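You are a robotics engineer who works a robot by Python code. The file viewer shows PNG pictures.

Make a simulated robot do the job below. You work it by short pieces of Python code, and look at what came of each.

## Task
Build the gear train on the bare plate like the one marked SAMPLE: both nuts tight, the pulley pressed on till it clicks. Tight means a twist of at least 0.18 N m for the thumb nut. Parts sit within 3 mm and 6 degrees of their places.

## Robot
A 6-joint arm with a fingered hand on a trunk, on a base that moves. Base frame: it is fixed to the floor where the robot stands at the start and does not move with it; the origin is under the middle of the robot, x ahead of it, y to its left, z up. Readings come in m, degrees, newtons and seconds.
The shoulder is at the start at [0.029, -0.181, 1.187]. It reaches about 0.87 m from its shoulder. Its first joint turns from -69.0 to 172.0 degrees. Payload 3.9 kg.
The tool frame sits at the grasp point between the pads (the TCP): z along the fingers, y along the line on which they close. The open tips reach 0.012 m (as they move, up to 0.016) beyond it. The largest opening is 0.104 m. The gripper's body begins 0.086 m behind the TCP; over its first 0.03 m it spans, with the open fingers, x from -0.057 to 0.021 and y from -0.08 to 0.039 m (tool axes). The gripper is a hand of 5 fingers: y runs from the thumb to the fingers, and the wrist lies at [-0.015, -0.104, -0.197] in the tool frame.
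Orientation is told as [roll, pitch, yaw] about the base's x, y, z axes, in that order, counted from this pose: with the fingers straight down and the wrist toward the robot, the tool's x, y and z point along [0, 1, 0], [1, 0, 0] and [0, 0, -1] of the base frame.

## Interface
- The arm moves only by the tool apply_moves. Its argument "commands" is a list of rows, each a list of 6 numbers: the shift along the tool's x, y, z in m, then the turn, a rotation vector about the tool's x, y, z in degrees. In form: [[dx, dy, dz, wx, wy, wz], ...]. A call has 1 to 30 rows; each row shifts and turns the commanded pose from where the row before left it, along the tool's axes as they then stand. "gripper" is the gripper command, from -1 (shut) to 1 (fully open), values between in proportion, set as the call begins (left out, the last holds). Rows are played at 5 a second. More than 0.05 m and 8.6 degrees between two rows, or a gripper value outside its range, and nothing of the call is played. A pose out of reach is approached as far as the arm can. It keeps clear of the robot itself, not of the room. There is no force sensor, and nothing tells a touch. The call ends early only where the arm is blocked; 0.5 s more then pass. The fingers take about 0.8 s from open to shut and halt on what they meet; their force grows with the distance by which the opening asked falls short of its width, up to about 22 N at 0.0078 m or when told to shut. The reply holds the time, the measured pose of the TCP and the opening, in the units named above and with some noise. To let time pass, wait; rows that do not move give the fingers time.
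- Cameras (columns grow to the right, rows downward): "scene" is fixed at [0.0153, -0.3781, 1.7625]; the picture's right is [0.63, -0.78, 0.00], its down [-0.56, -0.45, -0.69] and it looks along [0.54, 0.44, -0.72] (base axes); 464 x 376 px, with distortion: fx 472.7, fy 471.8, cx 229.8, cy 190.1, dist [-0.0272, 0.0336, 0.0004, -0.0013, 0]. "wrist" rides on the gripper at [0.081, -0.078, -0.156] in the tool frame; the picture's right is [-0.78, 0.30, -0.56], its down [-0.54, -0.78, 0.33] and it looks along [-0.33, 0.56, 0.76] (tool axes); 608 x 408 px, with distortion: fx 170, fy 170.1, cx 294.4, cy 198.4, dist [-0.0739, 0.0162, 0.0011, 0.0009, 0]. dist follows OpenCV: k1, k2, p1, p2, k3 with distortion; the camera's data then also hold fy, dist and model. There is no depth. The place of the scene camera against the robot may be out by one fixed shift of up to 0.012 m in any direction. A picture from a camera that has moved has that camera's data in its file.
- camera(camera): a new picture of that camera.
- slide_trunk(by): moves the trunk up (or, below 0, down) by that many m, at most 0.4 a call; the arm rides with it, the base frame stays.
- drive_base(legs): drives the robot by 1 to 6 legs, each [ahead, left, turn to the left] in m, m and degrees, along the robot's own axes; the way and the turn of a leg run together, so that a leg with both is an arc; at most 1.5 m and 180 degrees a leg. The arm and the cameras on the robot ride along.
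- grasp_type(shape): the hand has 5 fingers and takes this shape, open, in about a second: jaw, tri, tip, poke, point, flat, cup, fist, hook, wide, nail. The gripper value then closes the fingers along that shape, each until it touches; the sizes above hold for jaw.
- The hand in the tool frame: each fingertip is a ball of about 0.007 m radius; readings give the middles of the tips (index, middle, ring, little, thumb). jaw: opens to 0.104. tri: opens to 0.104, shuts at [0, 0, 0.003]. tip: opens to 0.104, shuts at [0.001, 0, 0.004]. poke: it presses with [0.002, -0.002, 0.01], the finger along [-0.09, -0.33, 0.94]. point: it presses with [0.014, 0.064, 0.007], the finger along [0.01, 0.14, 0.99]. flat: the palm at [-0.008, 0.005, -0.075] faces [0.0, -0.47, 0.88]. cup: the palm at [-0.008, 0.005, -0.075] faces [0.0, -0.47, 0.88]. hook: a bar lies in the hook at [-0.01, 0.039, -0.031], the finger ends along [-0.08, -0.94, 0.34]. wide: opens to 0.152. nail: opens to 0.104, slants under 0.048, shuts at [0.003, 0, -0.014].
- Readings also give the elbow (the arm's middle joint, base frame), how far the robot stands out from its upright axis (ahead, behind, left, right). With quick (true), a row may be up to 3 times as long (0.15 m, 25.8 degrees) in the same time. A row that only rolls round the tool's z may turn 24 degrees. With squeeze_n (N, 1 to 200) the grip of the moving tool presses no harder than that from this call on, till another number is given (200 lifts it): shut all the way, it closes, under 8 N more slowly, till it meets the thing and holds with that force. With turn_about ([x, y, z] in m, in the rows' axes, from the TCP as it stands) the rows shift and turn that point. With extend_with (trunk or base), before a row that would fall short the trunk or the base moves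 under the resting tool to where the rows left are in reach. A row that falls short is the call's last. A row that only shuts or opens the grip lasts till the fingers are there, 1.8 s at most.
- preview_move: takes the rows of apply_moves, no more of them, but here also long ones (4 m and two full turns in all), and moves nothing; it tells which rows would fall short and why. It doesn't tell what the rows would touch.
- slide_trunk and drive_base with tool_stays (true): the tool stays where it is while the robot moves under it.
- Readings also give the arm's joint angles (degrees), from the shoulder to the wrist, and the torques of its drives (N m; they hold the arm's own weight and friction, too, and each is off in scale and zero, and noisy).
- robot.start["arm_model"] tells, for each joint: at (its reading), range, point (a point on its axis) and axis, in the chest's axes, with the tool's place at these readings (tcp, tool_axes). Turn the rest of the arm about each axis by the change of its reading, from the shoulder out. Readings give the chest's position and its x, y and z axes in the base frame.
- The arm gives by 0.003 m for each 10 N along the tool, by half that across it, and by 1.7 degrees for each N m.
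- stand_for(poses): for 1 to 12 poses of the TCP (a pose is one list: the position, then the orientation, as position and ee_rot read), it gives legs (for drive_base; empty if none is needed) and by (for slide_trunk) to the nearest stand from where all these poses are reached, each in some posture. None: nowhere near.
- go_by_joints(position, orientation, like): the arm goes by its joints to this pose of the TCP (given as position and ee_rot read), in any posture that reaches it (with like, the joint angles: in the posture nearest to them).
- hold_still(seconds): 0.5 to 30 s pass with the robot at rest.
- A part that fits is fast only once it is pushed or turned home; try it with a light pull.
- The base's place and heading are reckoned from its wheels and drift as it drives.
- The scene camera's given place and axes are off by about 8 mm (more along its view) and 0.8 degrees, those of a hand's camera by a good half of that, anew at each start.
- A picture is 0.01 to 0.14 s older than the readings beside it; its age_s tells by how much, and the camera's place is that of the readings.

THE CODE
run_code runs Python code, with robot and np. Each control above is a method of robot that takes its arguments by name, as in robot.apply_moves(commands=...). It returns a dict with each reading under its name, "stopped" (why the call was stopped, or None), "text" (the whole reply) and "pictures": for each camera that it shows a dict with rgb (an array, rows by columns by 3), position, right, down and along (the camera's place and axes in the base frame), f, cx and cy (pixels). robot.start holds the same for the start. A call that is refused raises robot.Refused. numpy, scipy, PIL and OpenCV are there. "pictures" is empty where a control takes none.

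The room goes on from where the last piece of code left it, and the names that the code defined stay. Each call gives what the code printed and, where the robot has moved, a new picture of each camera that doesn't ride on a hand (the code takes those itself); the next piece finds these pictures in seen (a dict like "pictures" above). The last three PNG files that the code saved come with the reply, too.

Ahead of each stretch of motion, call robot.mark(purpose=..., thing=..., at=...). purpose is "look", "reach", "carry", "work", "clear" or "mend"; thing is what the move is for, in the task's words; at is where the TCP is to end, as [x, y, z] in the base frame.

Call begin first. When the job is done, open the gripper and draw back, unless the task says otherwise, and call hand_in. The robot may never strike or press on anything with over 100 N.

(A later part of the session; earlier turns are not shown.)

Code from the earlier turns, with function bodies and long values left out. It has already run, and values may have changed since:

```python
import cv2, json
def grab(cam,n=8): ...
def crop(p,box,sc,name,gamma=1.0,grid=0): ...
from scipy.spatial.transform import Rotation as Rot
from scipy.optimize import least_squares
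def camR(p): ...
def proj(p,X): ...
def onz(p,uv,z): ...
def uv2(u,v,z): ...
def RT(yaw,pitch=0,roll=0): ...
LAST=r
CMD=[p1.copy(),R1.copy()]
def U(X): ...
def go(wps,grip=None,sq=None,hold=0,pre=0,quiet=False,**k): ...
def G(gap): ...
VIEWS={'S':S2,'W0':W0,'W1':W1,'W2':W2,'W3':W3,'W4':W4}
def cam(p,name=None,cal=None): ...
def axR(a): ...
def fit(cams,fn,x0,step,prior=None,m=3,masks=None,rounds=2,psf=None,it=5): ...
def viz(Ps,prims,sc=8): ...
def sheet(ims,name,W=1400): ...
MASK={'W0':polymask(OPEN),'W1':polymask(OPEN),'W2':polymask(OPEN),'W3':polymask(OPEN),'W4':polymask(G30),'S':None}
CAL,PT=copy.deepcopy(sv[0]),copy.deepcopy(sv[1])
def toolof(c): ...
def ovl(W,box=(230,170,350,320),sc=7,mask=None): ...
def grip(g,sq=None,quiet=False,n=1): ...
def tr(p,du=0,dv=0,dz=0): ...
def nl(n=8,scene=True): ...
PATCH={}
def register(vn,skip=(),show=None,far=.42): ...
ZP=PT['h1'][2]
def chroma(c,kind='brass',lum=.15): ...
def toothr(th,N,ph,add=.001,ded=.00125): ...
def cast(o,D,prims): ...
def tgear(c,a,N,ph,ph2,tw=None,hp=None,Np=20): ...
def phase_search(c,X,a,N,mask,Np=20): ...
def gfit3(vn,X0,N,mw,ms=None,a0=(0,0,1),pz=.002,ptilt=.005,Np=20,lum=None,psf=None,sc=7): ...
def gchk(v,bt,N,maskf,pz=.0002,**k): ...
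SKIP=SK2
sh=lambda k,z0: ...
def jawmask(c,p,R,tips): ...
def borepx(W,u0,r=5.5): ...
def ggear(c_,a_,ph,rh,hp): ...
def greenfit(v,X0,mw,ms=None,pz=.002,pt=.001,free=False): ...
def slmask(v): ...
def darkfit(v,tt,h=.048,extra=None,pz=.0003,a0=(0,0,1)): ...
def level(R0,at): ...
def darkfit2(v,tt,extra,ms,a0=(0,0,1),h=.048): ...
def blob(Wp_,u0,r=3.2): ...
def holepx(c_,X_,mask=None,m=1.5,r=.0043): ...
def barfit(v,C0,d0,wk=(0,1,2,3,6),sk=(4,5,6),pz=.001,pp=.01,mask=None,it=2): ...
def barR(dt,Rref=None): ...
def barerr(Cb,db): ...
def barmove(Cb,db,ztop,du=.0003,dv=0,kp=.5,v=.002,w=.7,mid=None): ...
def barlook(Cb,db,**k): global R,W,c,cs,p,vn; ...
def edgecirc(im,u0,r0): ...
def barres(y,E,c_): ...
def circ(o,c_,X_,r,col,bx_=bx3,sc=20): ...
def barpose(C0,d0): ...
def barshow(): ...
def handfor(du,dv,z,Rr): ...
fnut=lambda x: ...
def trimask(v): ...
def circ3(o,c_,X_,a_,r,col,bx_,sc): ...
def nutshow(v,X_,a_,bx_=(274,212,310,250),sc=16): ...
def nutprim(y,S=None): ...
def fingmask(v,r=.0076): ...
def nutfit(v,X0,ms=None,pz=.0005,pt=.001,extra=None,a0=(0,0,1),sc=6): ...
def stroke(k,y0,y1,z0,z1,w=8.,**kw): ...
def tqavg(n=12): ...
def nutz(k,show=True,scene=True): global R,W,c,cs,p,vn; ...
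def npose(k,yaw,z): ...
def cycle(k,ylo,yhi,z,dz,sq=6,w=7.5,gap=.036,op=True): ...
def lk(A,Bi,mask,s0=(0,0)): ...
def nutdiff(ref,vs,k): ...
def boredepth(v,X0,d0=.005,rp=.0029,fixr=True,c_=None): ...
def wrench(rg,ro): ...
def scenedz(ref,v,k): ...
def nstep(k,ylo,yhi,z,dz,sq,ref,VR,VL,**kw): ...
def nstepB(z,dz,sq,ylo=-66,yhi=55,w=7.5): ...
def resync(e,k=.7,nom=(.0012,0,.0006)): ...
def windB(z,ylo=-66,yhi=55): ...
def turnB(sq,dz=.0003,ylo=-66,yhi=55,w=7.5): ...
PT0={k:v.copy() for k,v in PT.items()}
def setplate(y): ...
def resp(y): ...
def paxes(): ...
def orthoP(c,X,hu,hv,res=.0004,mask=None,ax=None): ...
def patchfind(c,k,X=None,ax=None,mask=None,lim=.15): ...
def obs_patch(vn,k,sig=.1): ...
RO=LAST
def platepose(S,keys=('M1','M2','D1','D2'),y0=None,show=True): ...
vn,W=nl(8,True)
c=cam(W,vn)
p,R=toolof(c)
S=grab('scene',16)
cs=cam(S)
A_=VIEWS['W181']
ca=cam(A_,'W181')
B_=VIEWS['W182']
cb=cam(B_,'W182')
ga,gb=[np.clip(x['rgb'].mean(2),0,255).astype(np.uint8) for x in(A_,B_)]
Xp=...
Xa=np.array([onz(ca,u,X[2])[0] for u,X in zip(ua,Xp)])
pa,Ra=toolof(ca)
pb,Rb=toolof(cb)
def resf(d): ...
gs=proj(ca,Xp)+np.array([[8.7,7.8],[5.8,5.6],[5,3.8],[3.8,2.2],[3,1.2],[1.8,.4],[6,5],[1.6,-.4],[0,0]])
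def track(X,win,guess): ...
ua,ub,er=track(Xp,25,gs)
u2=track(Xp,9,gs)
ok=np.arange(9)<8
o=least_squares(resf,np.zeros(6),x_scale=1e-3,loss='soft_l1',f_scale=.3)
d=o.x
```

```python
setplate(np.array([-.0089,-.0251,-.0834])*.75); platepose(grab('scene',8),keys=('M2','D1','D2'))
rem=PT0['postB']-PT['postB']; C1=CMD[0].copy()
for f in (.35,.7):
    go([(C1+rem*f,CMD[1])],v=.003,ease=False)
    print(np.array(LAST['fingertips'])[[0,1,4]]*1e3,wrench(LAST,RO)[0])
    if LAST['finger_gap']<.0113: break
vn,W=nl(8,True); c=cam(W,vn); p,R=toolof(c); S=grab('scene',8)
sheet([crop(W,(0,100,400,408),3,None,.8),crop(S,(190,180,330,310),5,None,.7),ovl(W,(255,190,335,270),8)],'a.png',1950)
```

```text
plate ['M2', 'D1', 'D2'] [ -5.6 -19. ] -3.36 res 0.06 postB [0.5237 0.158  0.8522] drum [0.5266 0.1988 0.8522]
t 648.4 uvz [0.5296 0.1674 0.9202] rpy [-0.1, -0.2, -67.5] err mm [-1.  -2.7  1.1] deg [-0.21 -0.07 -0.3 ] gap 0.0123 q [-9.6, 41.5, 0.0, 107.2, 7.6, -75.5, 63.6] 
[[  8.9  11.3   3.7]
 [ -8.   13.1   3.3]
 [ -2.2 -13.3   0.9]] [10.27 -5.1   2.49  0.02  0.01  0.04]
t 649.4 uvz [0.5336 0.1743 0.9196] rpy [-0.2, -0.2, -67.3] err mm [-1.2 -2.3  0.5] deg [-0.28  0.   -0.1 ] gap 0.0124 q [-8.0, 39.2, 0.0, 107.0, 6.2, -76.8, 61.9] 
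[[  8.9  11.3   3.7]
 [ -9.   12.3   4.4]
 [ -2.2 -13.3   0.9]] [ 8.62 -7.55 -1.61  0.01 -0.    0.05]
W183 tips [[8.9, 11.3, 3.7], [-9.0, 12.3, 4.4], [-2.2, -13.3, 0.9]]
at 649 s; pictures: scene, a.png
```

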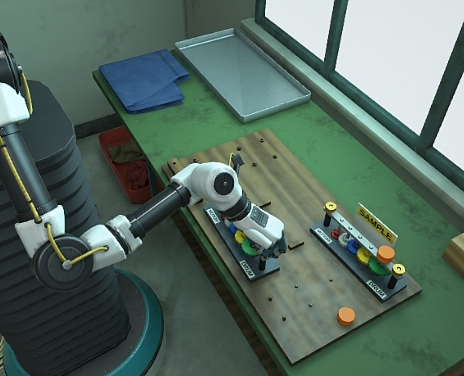

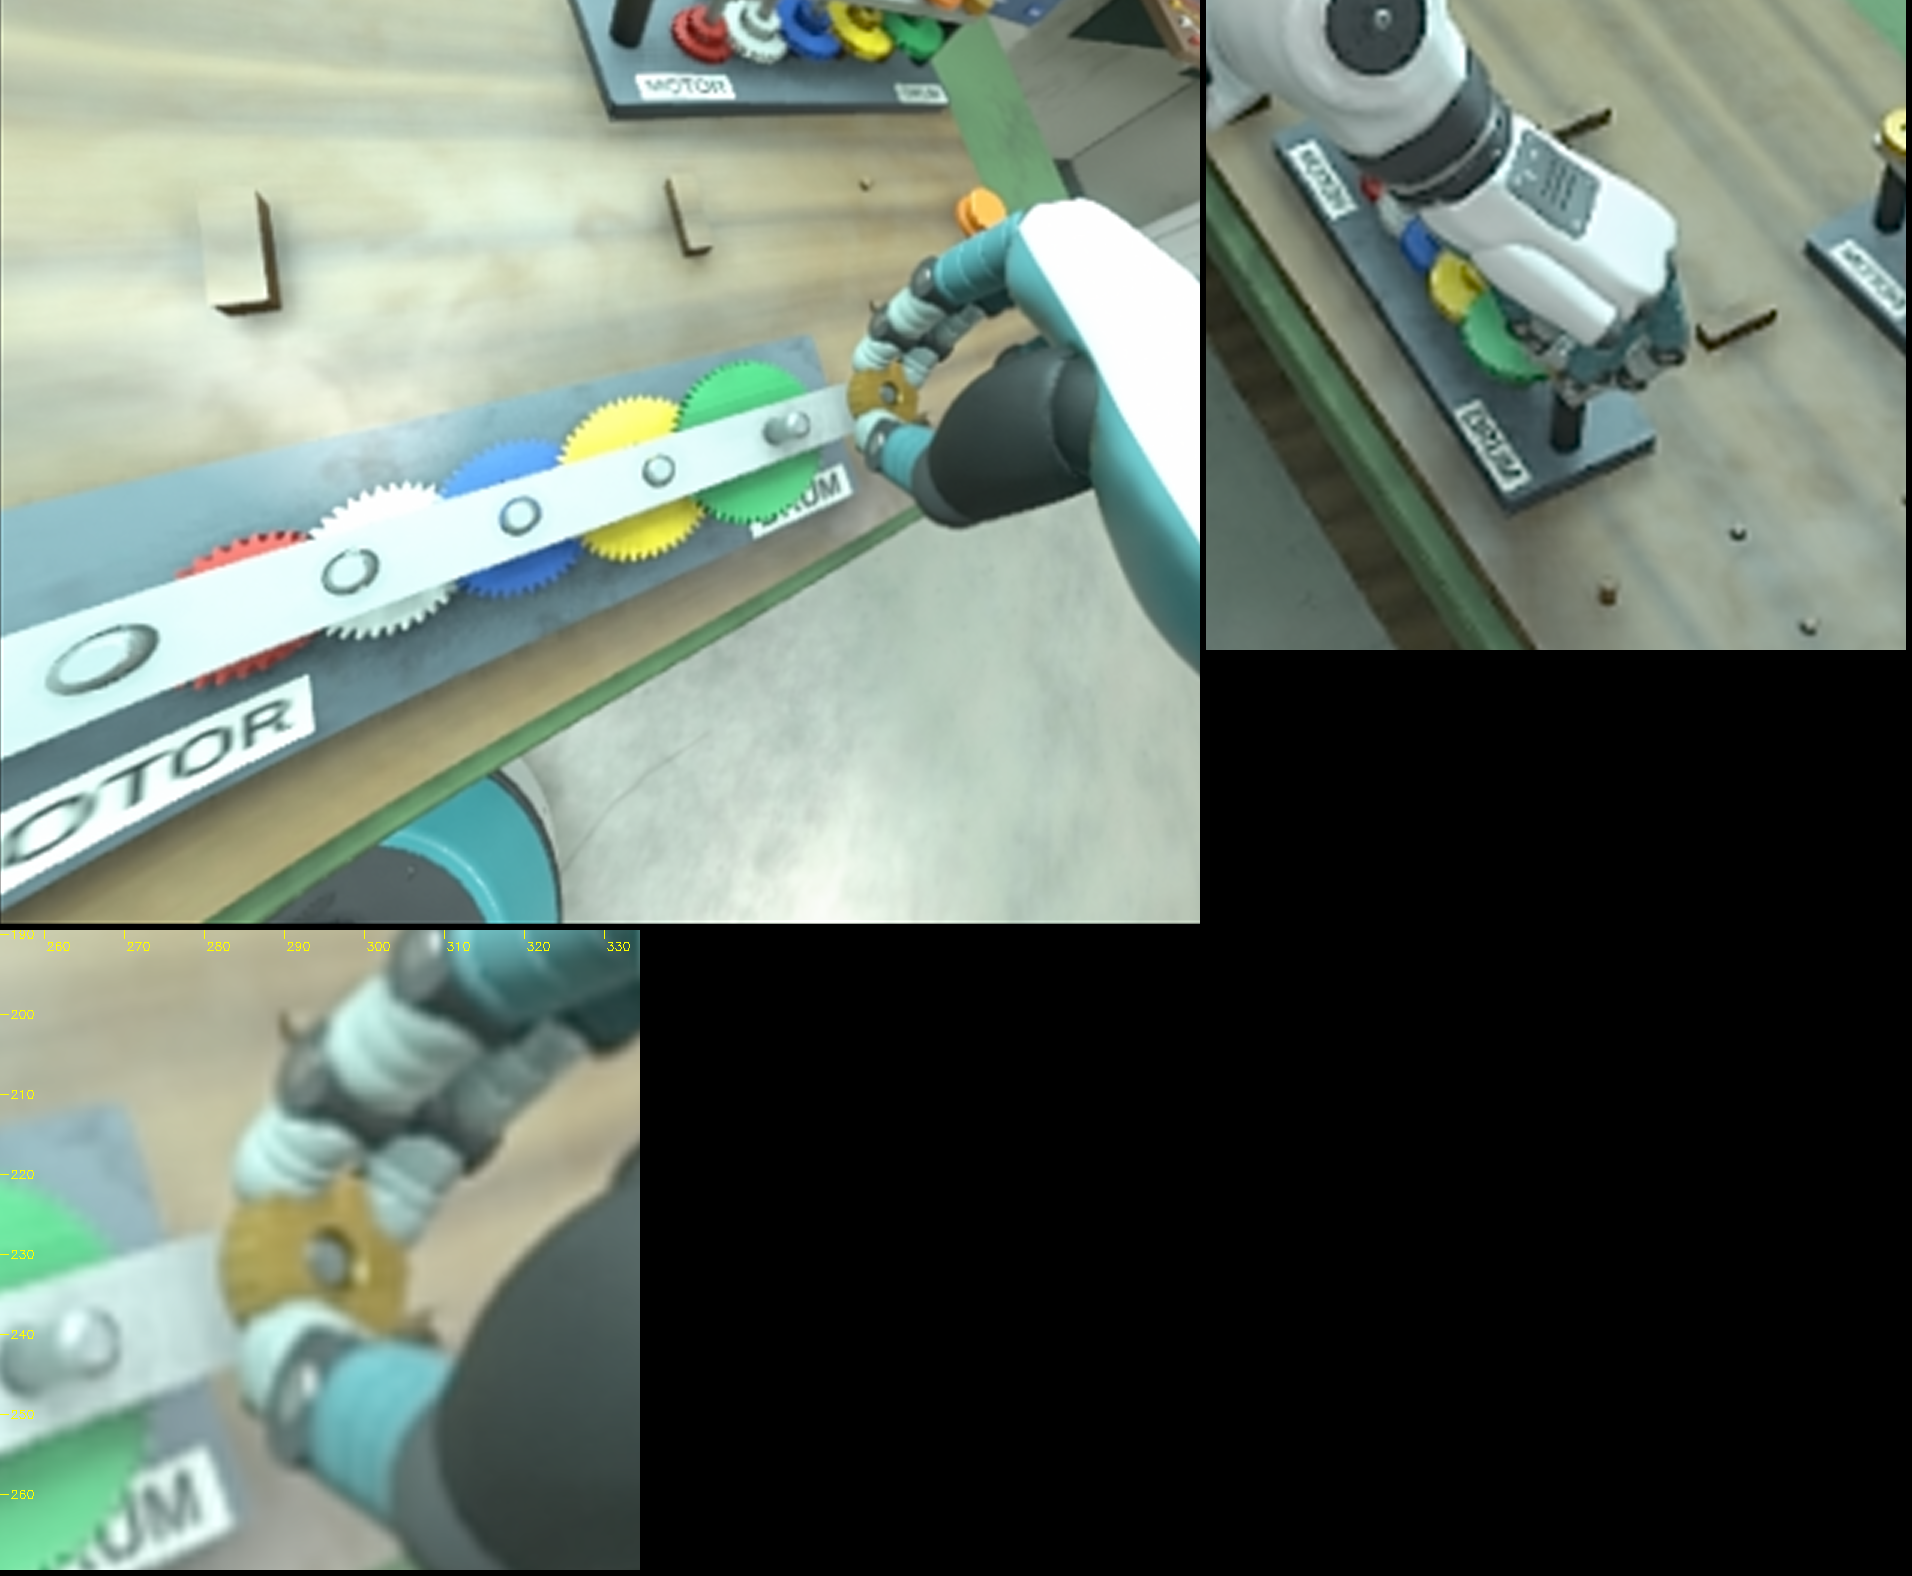

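```python
S=grab('scene',12); platepose(S,y0=[-.0015,-.004,-.02]); print((U(PT['postB']-PT0['postB'])*1e3).round(1),(U(PT['postA']-PT0['postA'])*1e3).round(1))
```

```text
plate ['M1', 'M2', 'D1', 'D2'] [ 0.4 -4.2] -1.6 res 0.2 postB [0.5329 0.1727 0.8522] drum [0.5346 0.2136 0.8522]
[-2.6 -4.1  0. ] [ 3.4 -4.2  0. ]
at 649 s; pictures: none, as the robot has not moved
```

```python
go([(tr(CMD[0],.0026,.0041),CMD[1])],v=.003,ease=False)
robot.mark(purpose='work',thing='thumb nut',at=tr(CMD[0],-.0018,-.003).tolist())
go([(tr(CMD[0],-.0018,-.003),RT(-50))],w=2.,ease=False,hold=1)
print(np.array(LAST['fingertips'])[[0,1,4]]*1e3,LAST['joint torques'],wrench(LAST,RO)[0])
vn,W=nl(8,True); c=cam(W,vn); p,R=toolof(c); S=grab('scene',8); platepose(S,y0=[.0015,0,-.017])
sheet([ovl(VIEWS['W183'],(255,190,335,270),11),ovl(W,(255,190,335,270),11)],'a.png',1950)
```

```text
t 650.2 uvz [0.5373 0.1782 0.9203] rpy [-0.3, -0.2, -67.2] err mm [-0.1 -2.5  1.2] deg [-0.35  0.07 -0.  ] gap 0.0122 q [-6.9, 37.8, 0.0, 106.7, 5.3, -77.4, 60.7] 
t 651.1 uvz [0.5371 0.1776 0.9203] rpy [0.1, -0.2, -72.1] err mm [ 1.5 -0.2  1.2] deg [-0.09 -0.21  0.1 ] gap 0.0123 q [-5.8, 36.3, 0.0, 106.1, 3.0, -80.0, 64.0] 
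[[  9.3   9.7   2.7]
 [-10.4  13.2   2.9]
 [ -3.8 -13.5   1.7]] [5.15, 8.47, 1.46, 6.42, -1.03, 0.86, 0.31] [ 4.54 -5.16 -1.54 -0.01  0.    0.28]
W184 tips [[9.3, 9.7, 2.7], [-10.4, 13.2, 2.9], [-3.8, -13.5, 1.7]]
plate ['M1', 'M2', 'D1', 'D2'] [ 1.7 -1.4] -1.29 res 0.08 postB [0.5348 0.1754 0.8522] drum [0.5363 0.2164 0.8522]
at 651 s; pictures: scene, a.png
```

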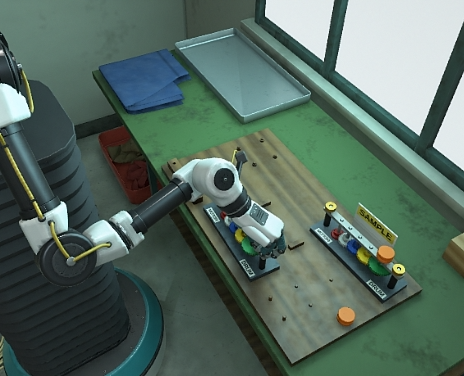

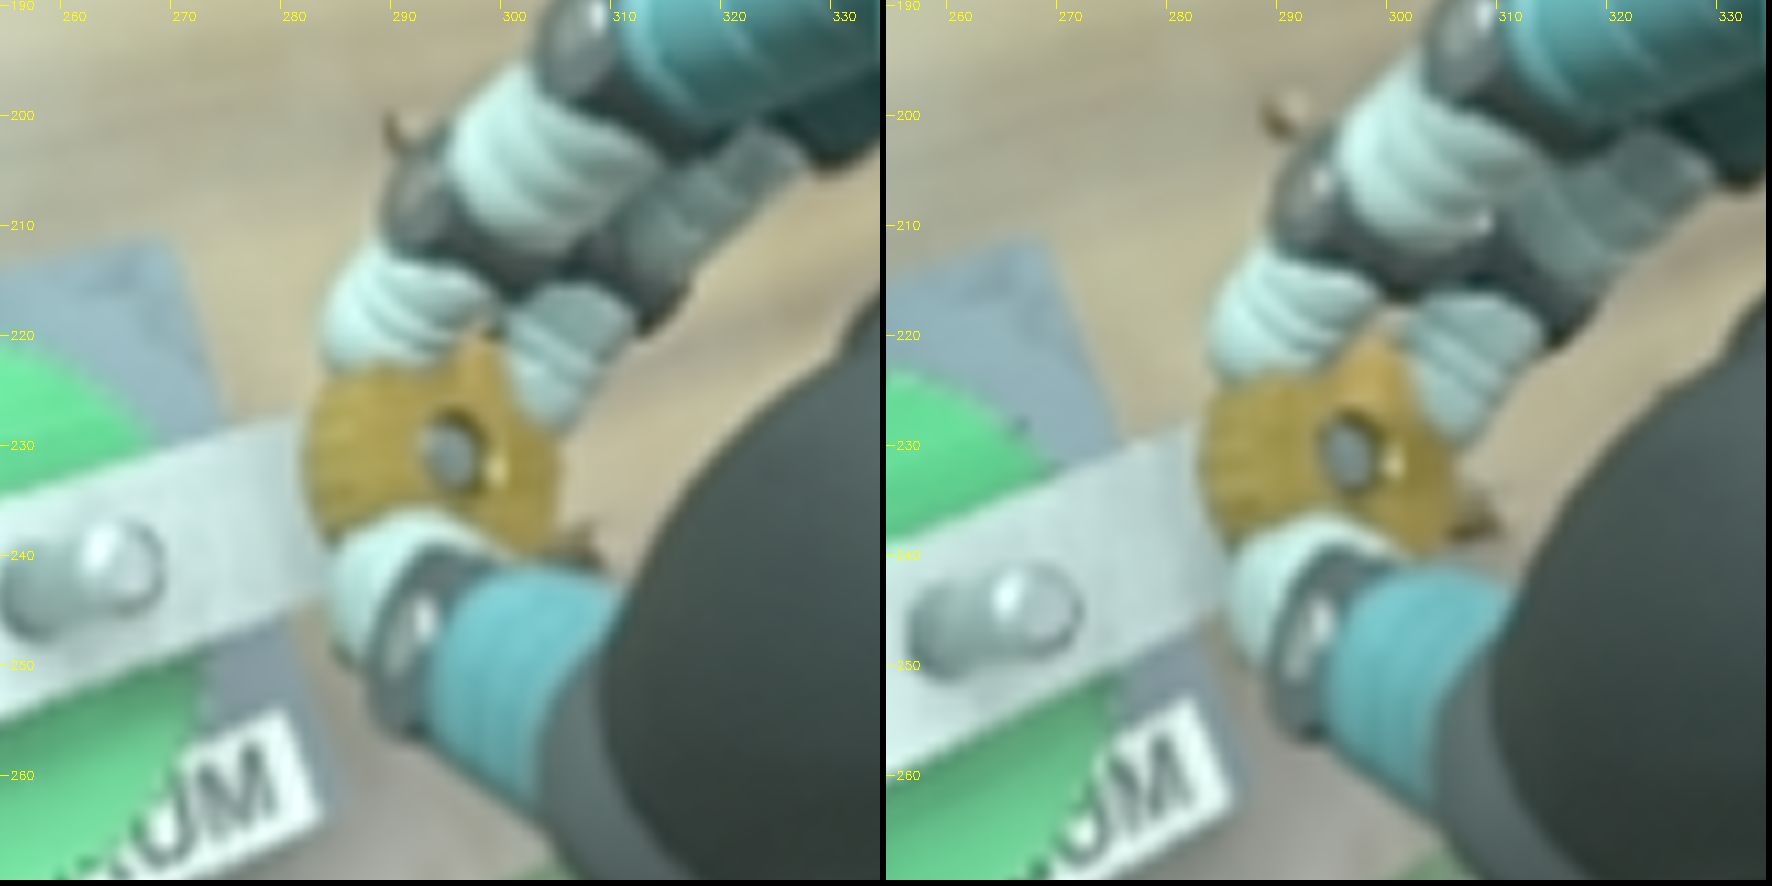

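```python
go([(CMD[0]+CMD[1]@[-.0012,.0008,0],RT(-54.5))],w=1.5,ease=False,hold=1)
print(np.array(LAST['fingertips'])[[0,1,4]]*1e3,LAST['joint torques'],wrench(LAST,RO)[0]); RG=LAST
vn,W=nl(8,True); c=cam(W,vn); p,R=toolof(c); S=grab('scene',8); platepose(S)
sheet([ovl(VIEWS['W184'],(255,190,335,270),11),ovl(W,(255,190,335,270),11)],'a.png',1950)
```

```text
t 652.0 uvz [0.5353 0.1774 0.9204] rpy [0.3, 0.2, -76.5] err mm [0.1 1.1 1.3] deg [ 0.34 -0.13  0.2 ] gap 0.0124 q [-4.0, 34.6, 0.0, 105.0, 1.1, -82.8, 66.3] 
[[  9.3   9.7   2.7]
 [-10.9  13.1   3.2]
 [ -3.4 -11.7   1.4]] [6.0, 9.56, 1.79, 5.21, -2.46, 0.2, 0.27] [-0.16 -2.26 -4.26 -0.03 -0.02  0.4 ]
W185 tips [[9.3, 9.7, 2.7], [-10.9, 13.1, 3.2], [-3.4, -11.7, 1.4]]
plate ['M1', 'M2', 'D1', 'D2'] [ 1.7 -1.4] -1.3 res 0.1 postB [0.5348 0.1755 0.8522] drum [0.5363 0.2164 0.8522]
at 652 s; pictures: scene, a.png
```

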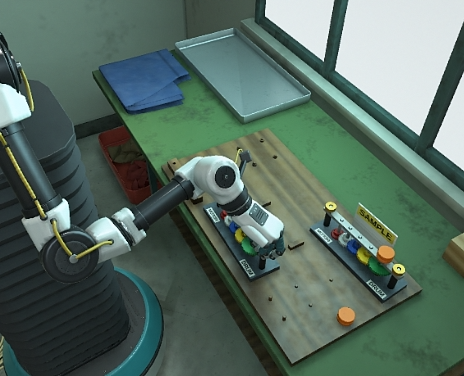

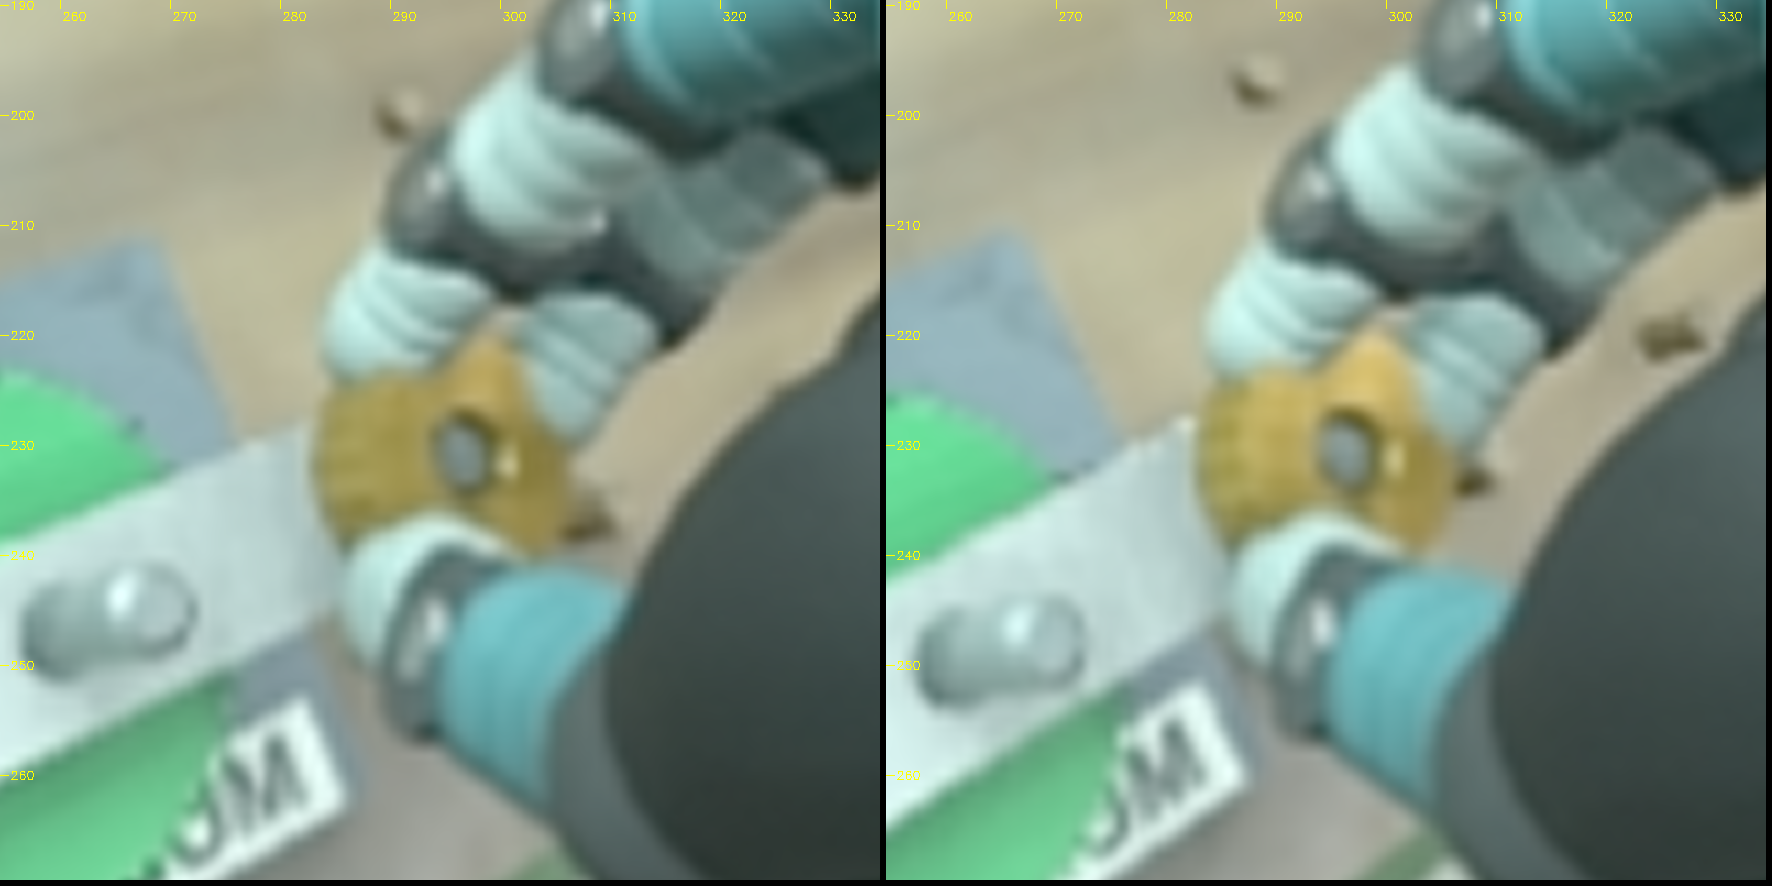

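```python
robot.mark(purpose='clear',thing='thumb nut',at=tr(CMD[0],dz=.03).tolist())
grip(G(.040)); print(LAST['joint torques'],wrench(RG,LAST))
vn,W=nl(8,True); S=grab('scene',12); platepose(S); c=register(vn,skip=SKIP); p,R=toolof(c); cs=cam(S)
Xn,an,ims=nutfit(vn,tr(PT['postB'],dz=.0694),pz=.003,pt=.0005); print('tool',U(p),'cmd',U(CMD[0]),'nut top',(Xn[2]-ZP)*1e3, boredepth(vn,Xn,.0015))
sheet([ovl(W),crop(S,(320,290,375,345),14,None,.7,10)]+ims,'a.png',1950)
```

```text
t 653.5 uvz [0.535  0.1763 0.9206] rpy [0.2, 0.1, -77.0] err mm [-0.2 -0.   1.5] deg [ 0.2  -0.11 -0.3 ] gap 0.0414 q [-3.8, 34.6, 0.0, 105.0, 1.1, -83.3, 66.5] 
[5.19, 8.96, 1.92, 5.32, -1.79, 0.37, 0.02] (array([-0.94,  1.45, -1.83, -0.01, -0.  ,  0.32]), array([0.48, 1.1 , 1.07, 0.06, 0.06, 0.05]))
W186 tips [[9.0, 26.3, 4.0], [-9.3, 26.8, 4.0], [-0.3, -28.3, 2.4]]
plate ['M1', 'M2', 'D1', 'D2'] [ 1.7 -1.4] -1.31 res 0.09 postB [0.5348 0.1754 0.8522] drum [0.5363 0.2164 0.8522]
W186 n 1 rms 0.03 [] true tool [0.5362 0.1762 0.9208] vs cam [ 0.9  0.4 -0.1] vs reading [ 1.2 -0.1  0.2] vs cmd [ 1.  -0.2  1.8]
nut top in tool [-1.3  0.5 -0.2] axis [-0.0048 -0.0082  1.    ] in tool [-0.006  0.    -1.   ] uvz [0.5354 0.175  0.921 ] sd [0.27 0.4  0.63 0.42 0.42] [6.4]
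tool [0.5362 0.1762 0.9208] cmd [0.5352 0.1764 0.9191] nut top 68.83449421205312 (array([0.0003, 0.    , 0.0012, 0.0042]), np.float64(12.462423057925708))
at 654 s; pictures: scene, a.png
```

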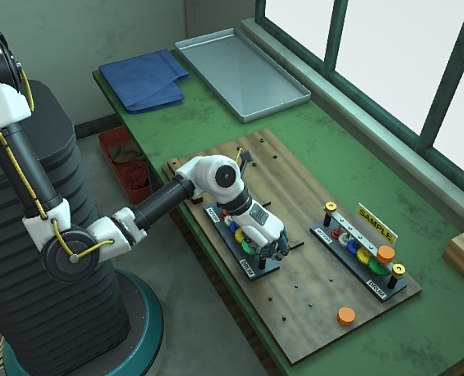

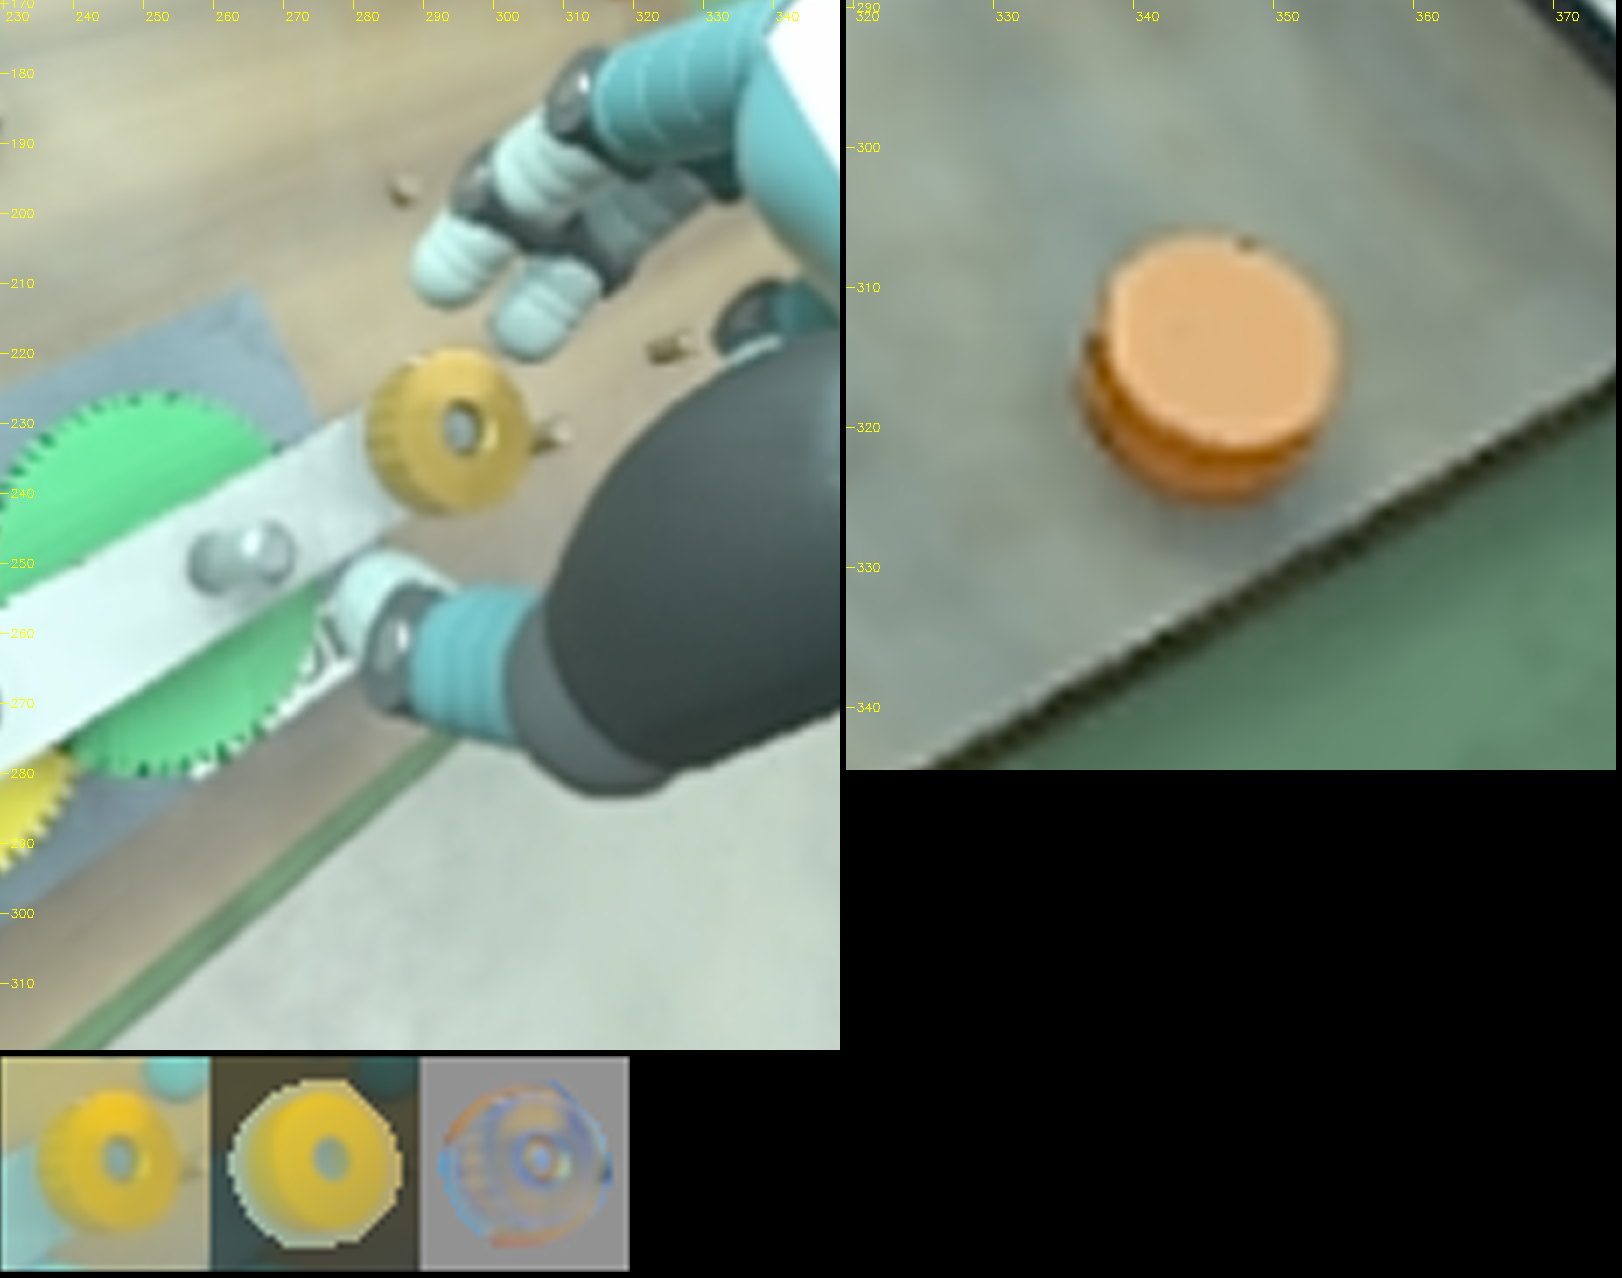

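```python
Xs=uv2(.756,.032,.935); Xl=PT['pul']
def best(X,n=6):
    out=[]
    for v,W_ in VIEWS.items():
        if 'position' not in W_ or W_['f']>300: continue
        c_=cam(W_,v); Xc=(X-c_['position'])@camR(c_)
        if Xc[2]<.05 or np.hypot(*Xc[:2])/Xc[2]>1.6: continue
        u=proj(c_,X)[0]
        if not(15<u[0]<590 and 12<u[1]<395): continue
        if v in MASK and MASK[v][int(u[1]),int(u[0])]: continue
        out.append((Xc[2]/np.sqrt(np.linalg.norm(Xc)/Xc[2]),v,u))
    return sorted(out,key=lambda a:a[0])
for X,f in((Xl,'a.png'),(Xs,'b.png')):
    L=best(X); L=L[:6]+L[6:60:9]; print([(v,round(d,2)) for d,v,u in L])
    sheet([crop(VIEWS[v],(int(u[0])-22,int(u[1])-22,int(u[0])+22,int(u[1])+22),10,None,.8) for d,v,u in L]+[crop(S,(int(u[0])-22,int(u[1])-22,int(u[0])+22,int(u[1])+22),10,None,.8) for u in proj(cs,X)],f,1900)
```

```text
[('W40', np.float64(0.18)), ('W161', np.float64(0.19)), ('W160', np.float64(0.19)), ('W174', np.float64(0.2)), ('W173', np.float64(0.2)), ('W167', np.float64(0.2)), ('W172', np.float64(0.2)), ('W49', np.float64(0.23)), ('W107', np.float64(0.25)), ('W103', np.float64(0.26)), ('W85', np.float64(0.28)), ('W52', np.float64(0.29))]
[('W42', np.float64(0.14)), ('W43', np.float64(0.14)), ('W49', np.float64(0.16)), ('W48', np.float64(0.18)), ('W41', np.float64(0.18)), ('W72', np.float64(0.19)), ('W74', np.float64(0.2)), ('W177', np.float64(0.23)), ('W179', np.float64(0.27)), ('W146', np.float64(0.38)), ('W150', np.float64(0.39)), ('W1', np.float64(0.67))]
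at 654 s; pictures: a.png, b.png
```

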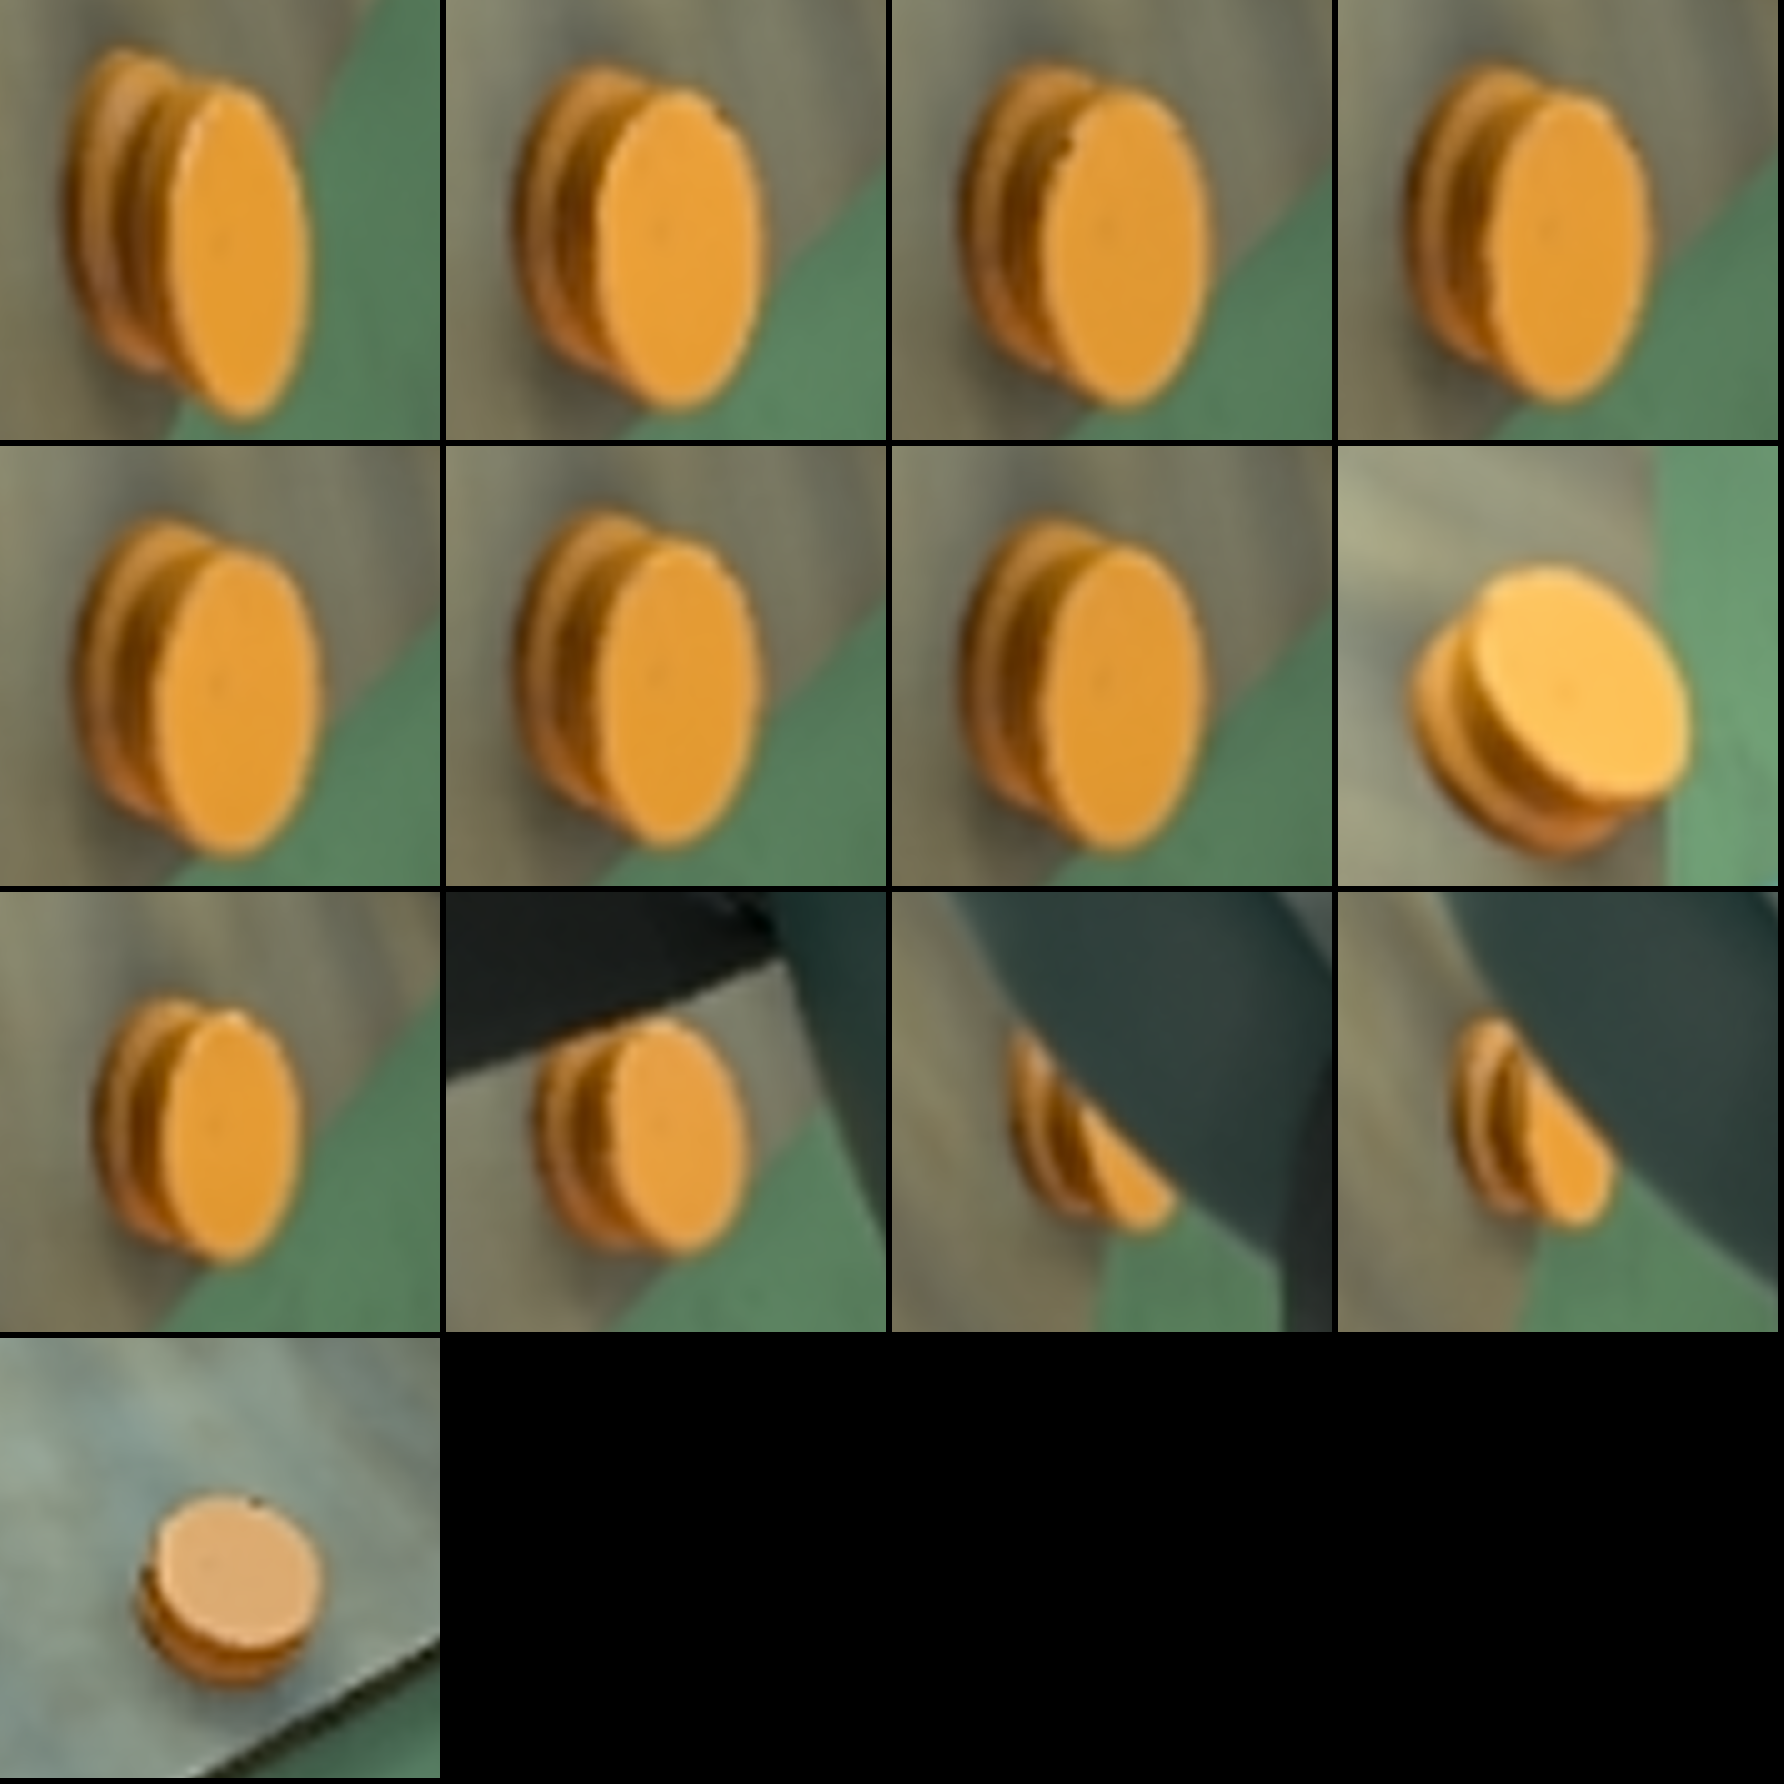

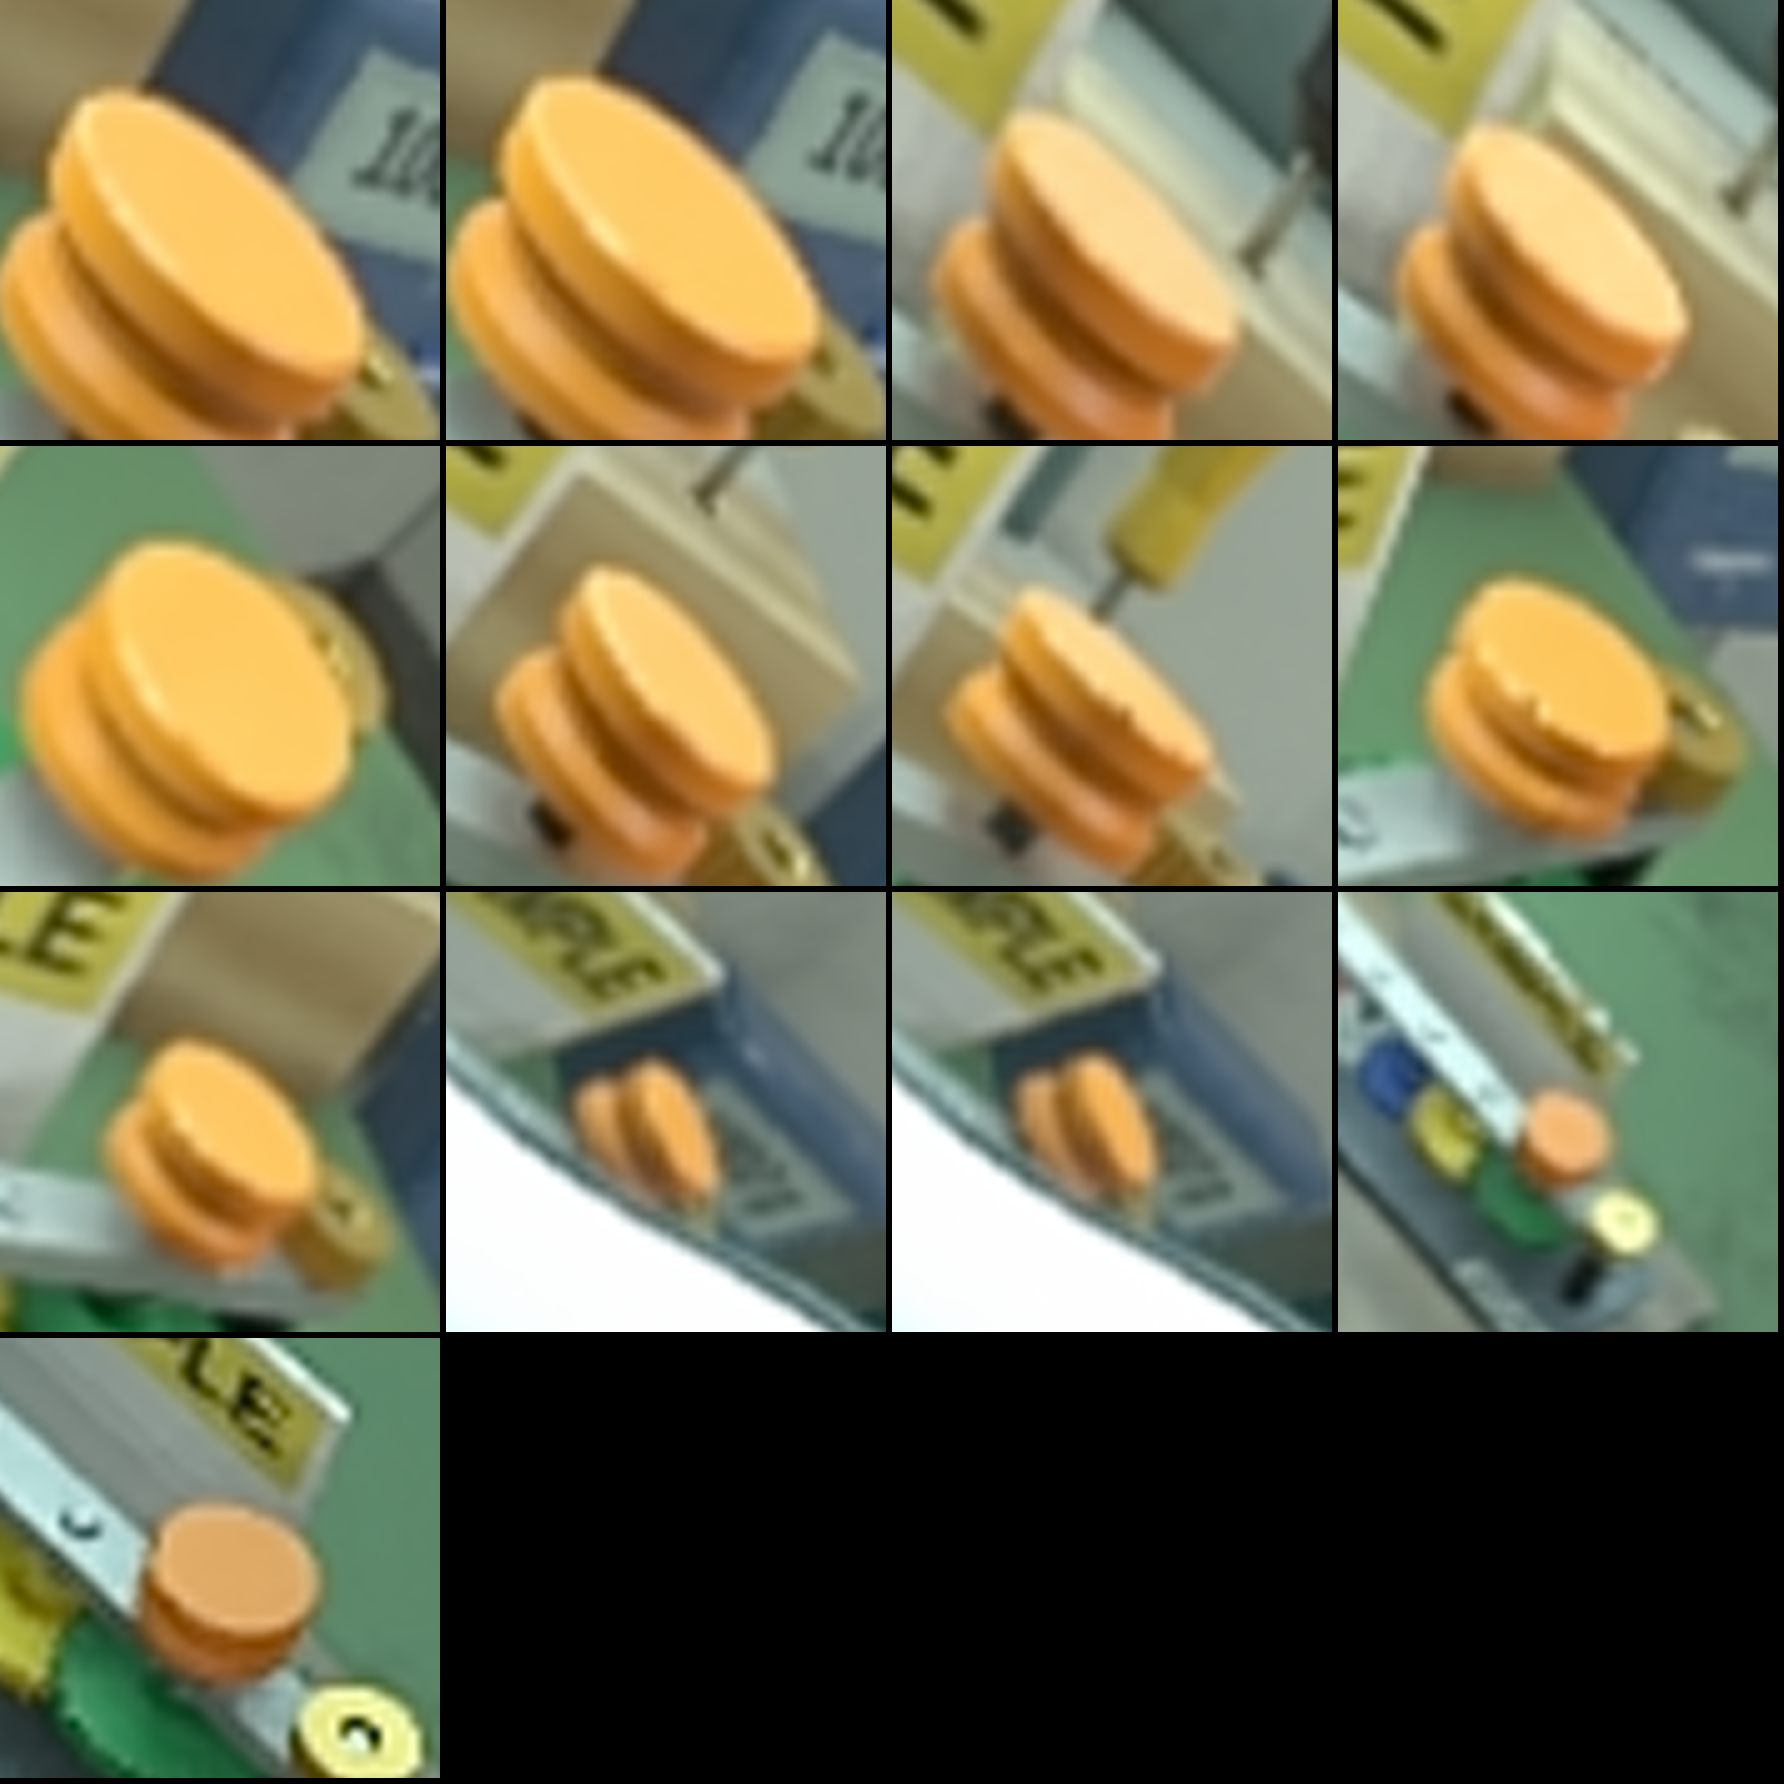

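```python
PS=[.0175,.018,.005,.004,.013]
def pulprim(y,S=None):
    S=PS if S is None else S; c_=np.array(y[:3]); a=(y[3]*40,y[4]*40,1)
    return [dict(c=c_,a=a,z0=-S[2],z1=0,r=S[0],ri=0),dict(c=c_,a=a,z0=-S[1]+S[3],z1=-S[2],r=S[4],ri=0),dict(c=c_,a=a,z0=-S[1],z1=-S[1]+S[3],r=S[0],ri=0)]
def pfit(vs,X0,extra=(),sc=4,free=True,pt=.00005):
    cams=[cam(VIEWS[v],v) for v in vs]+list(extra); n=len(cams)
    # each view gets its own small picture shift via per-view registration below
    fn=(lambda y:pulprim(y[:5],y[5:])) if free else pulprim
    x0=[*X0,0,0]+(list(PS) if free else []); pr=[.004]*3+[pt]*2+([.003]*5 if free else [])
    y,s2,Ps,rms=fit([chroma(x,'c',.5) for x in cams],fn,x0,.0002,masks=[MASK.get(v) for v in vs]+[None]*len(extra),prior=pr,rounds=4,m=2.5)
    print(vs,'top',U(y[:3]),'tilt',(y[3:5]*40).round(3),(y[5:]*1e3).round(1),'sd',(s2*1e3).round(2),rms.round(1)); return y,viz(Ps,fn(y),sc)
ys,ims=pfit(['W42','W43','W49','W48','W41','W72','W74','W177'],uv2(.756,.032,.934),[cs])
sheet(ims,'b.png',1900); PS=list(ys[5:])
yl,ims=pfit(['W40','W161','W160','W49','W107','W178','W180'],PT['pul'],[cs])
sheet(ims,'a.png',1900)
```

```text
['W42', 'W43', 'W49', 'W48', 'W41', 'W72', 'W74', 'W177'] top [0.7567 0.0306 0.9354] tilt [-0.     0.004] [18.  20.9  6.4  7.5 15.2] sd [0.04 0.08 0.05 0.04 0.04 0.04 0.19 0.13 0.22 0.19] [11.6  9.2  7.4  8.2  7.9  8.1  9.   8.6  9.3]
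['W40', 'W161', 'W160', 'W49', 'W107', 'W178', 'W180'] top [ 0.6268 -0.0177  0.8543] tilt [ 0.003 -0.001] [17.7 32.6  8.3 15.3 13.8] sd [0.04 0.07 0.07 0.04 0.04 0.03 0.35 0.22 0.37 0.23] [5.7 6.3 6.1 5.7 5.9 7.2 7.3 3.8]
at 654 s; pictures: b.png, a.png
```

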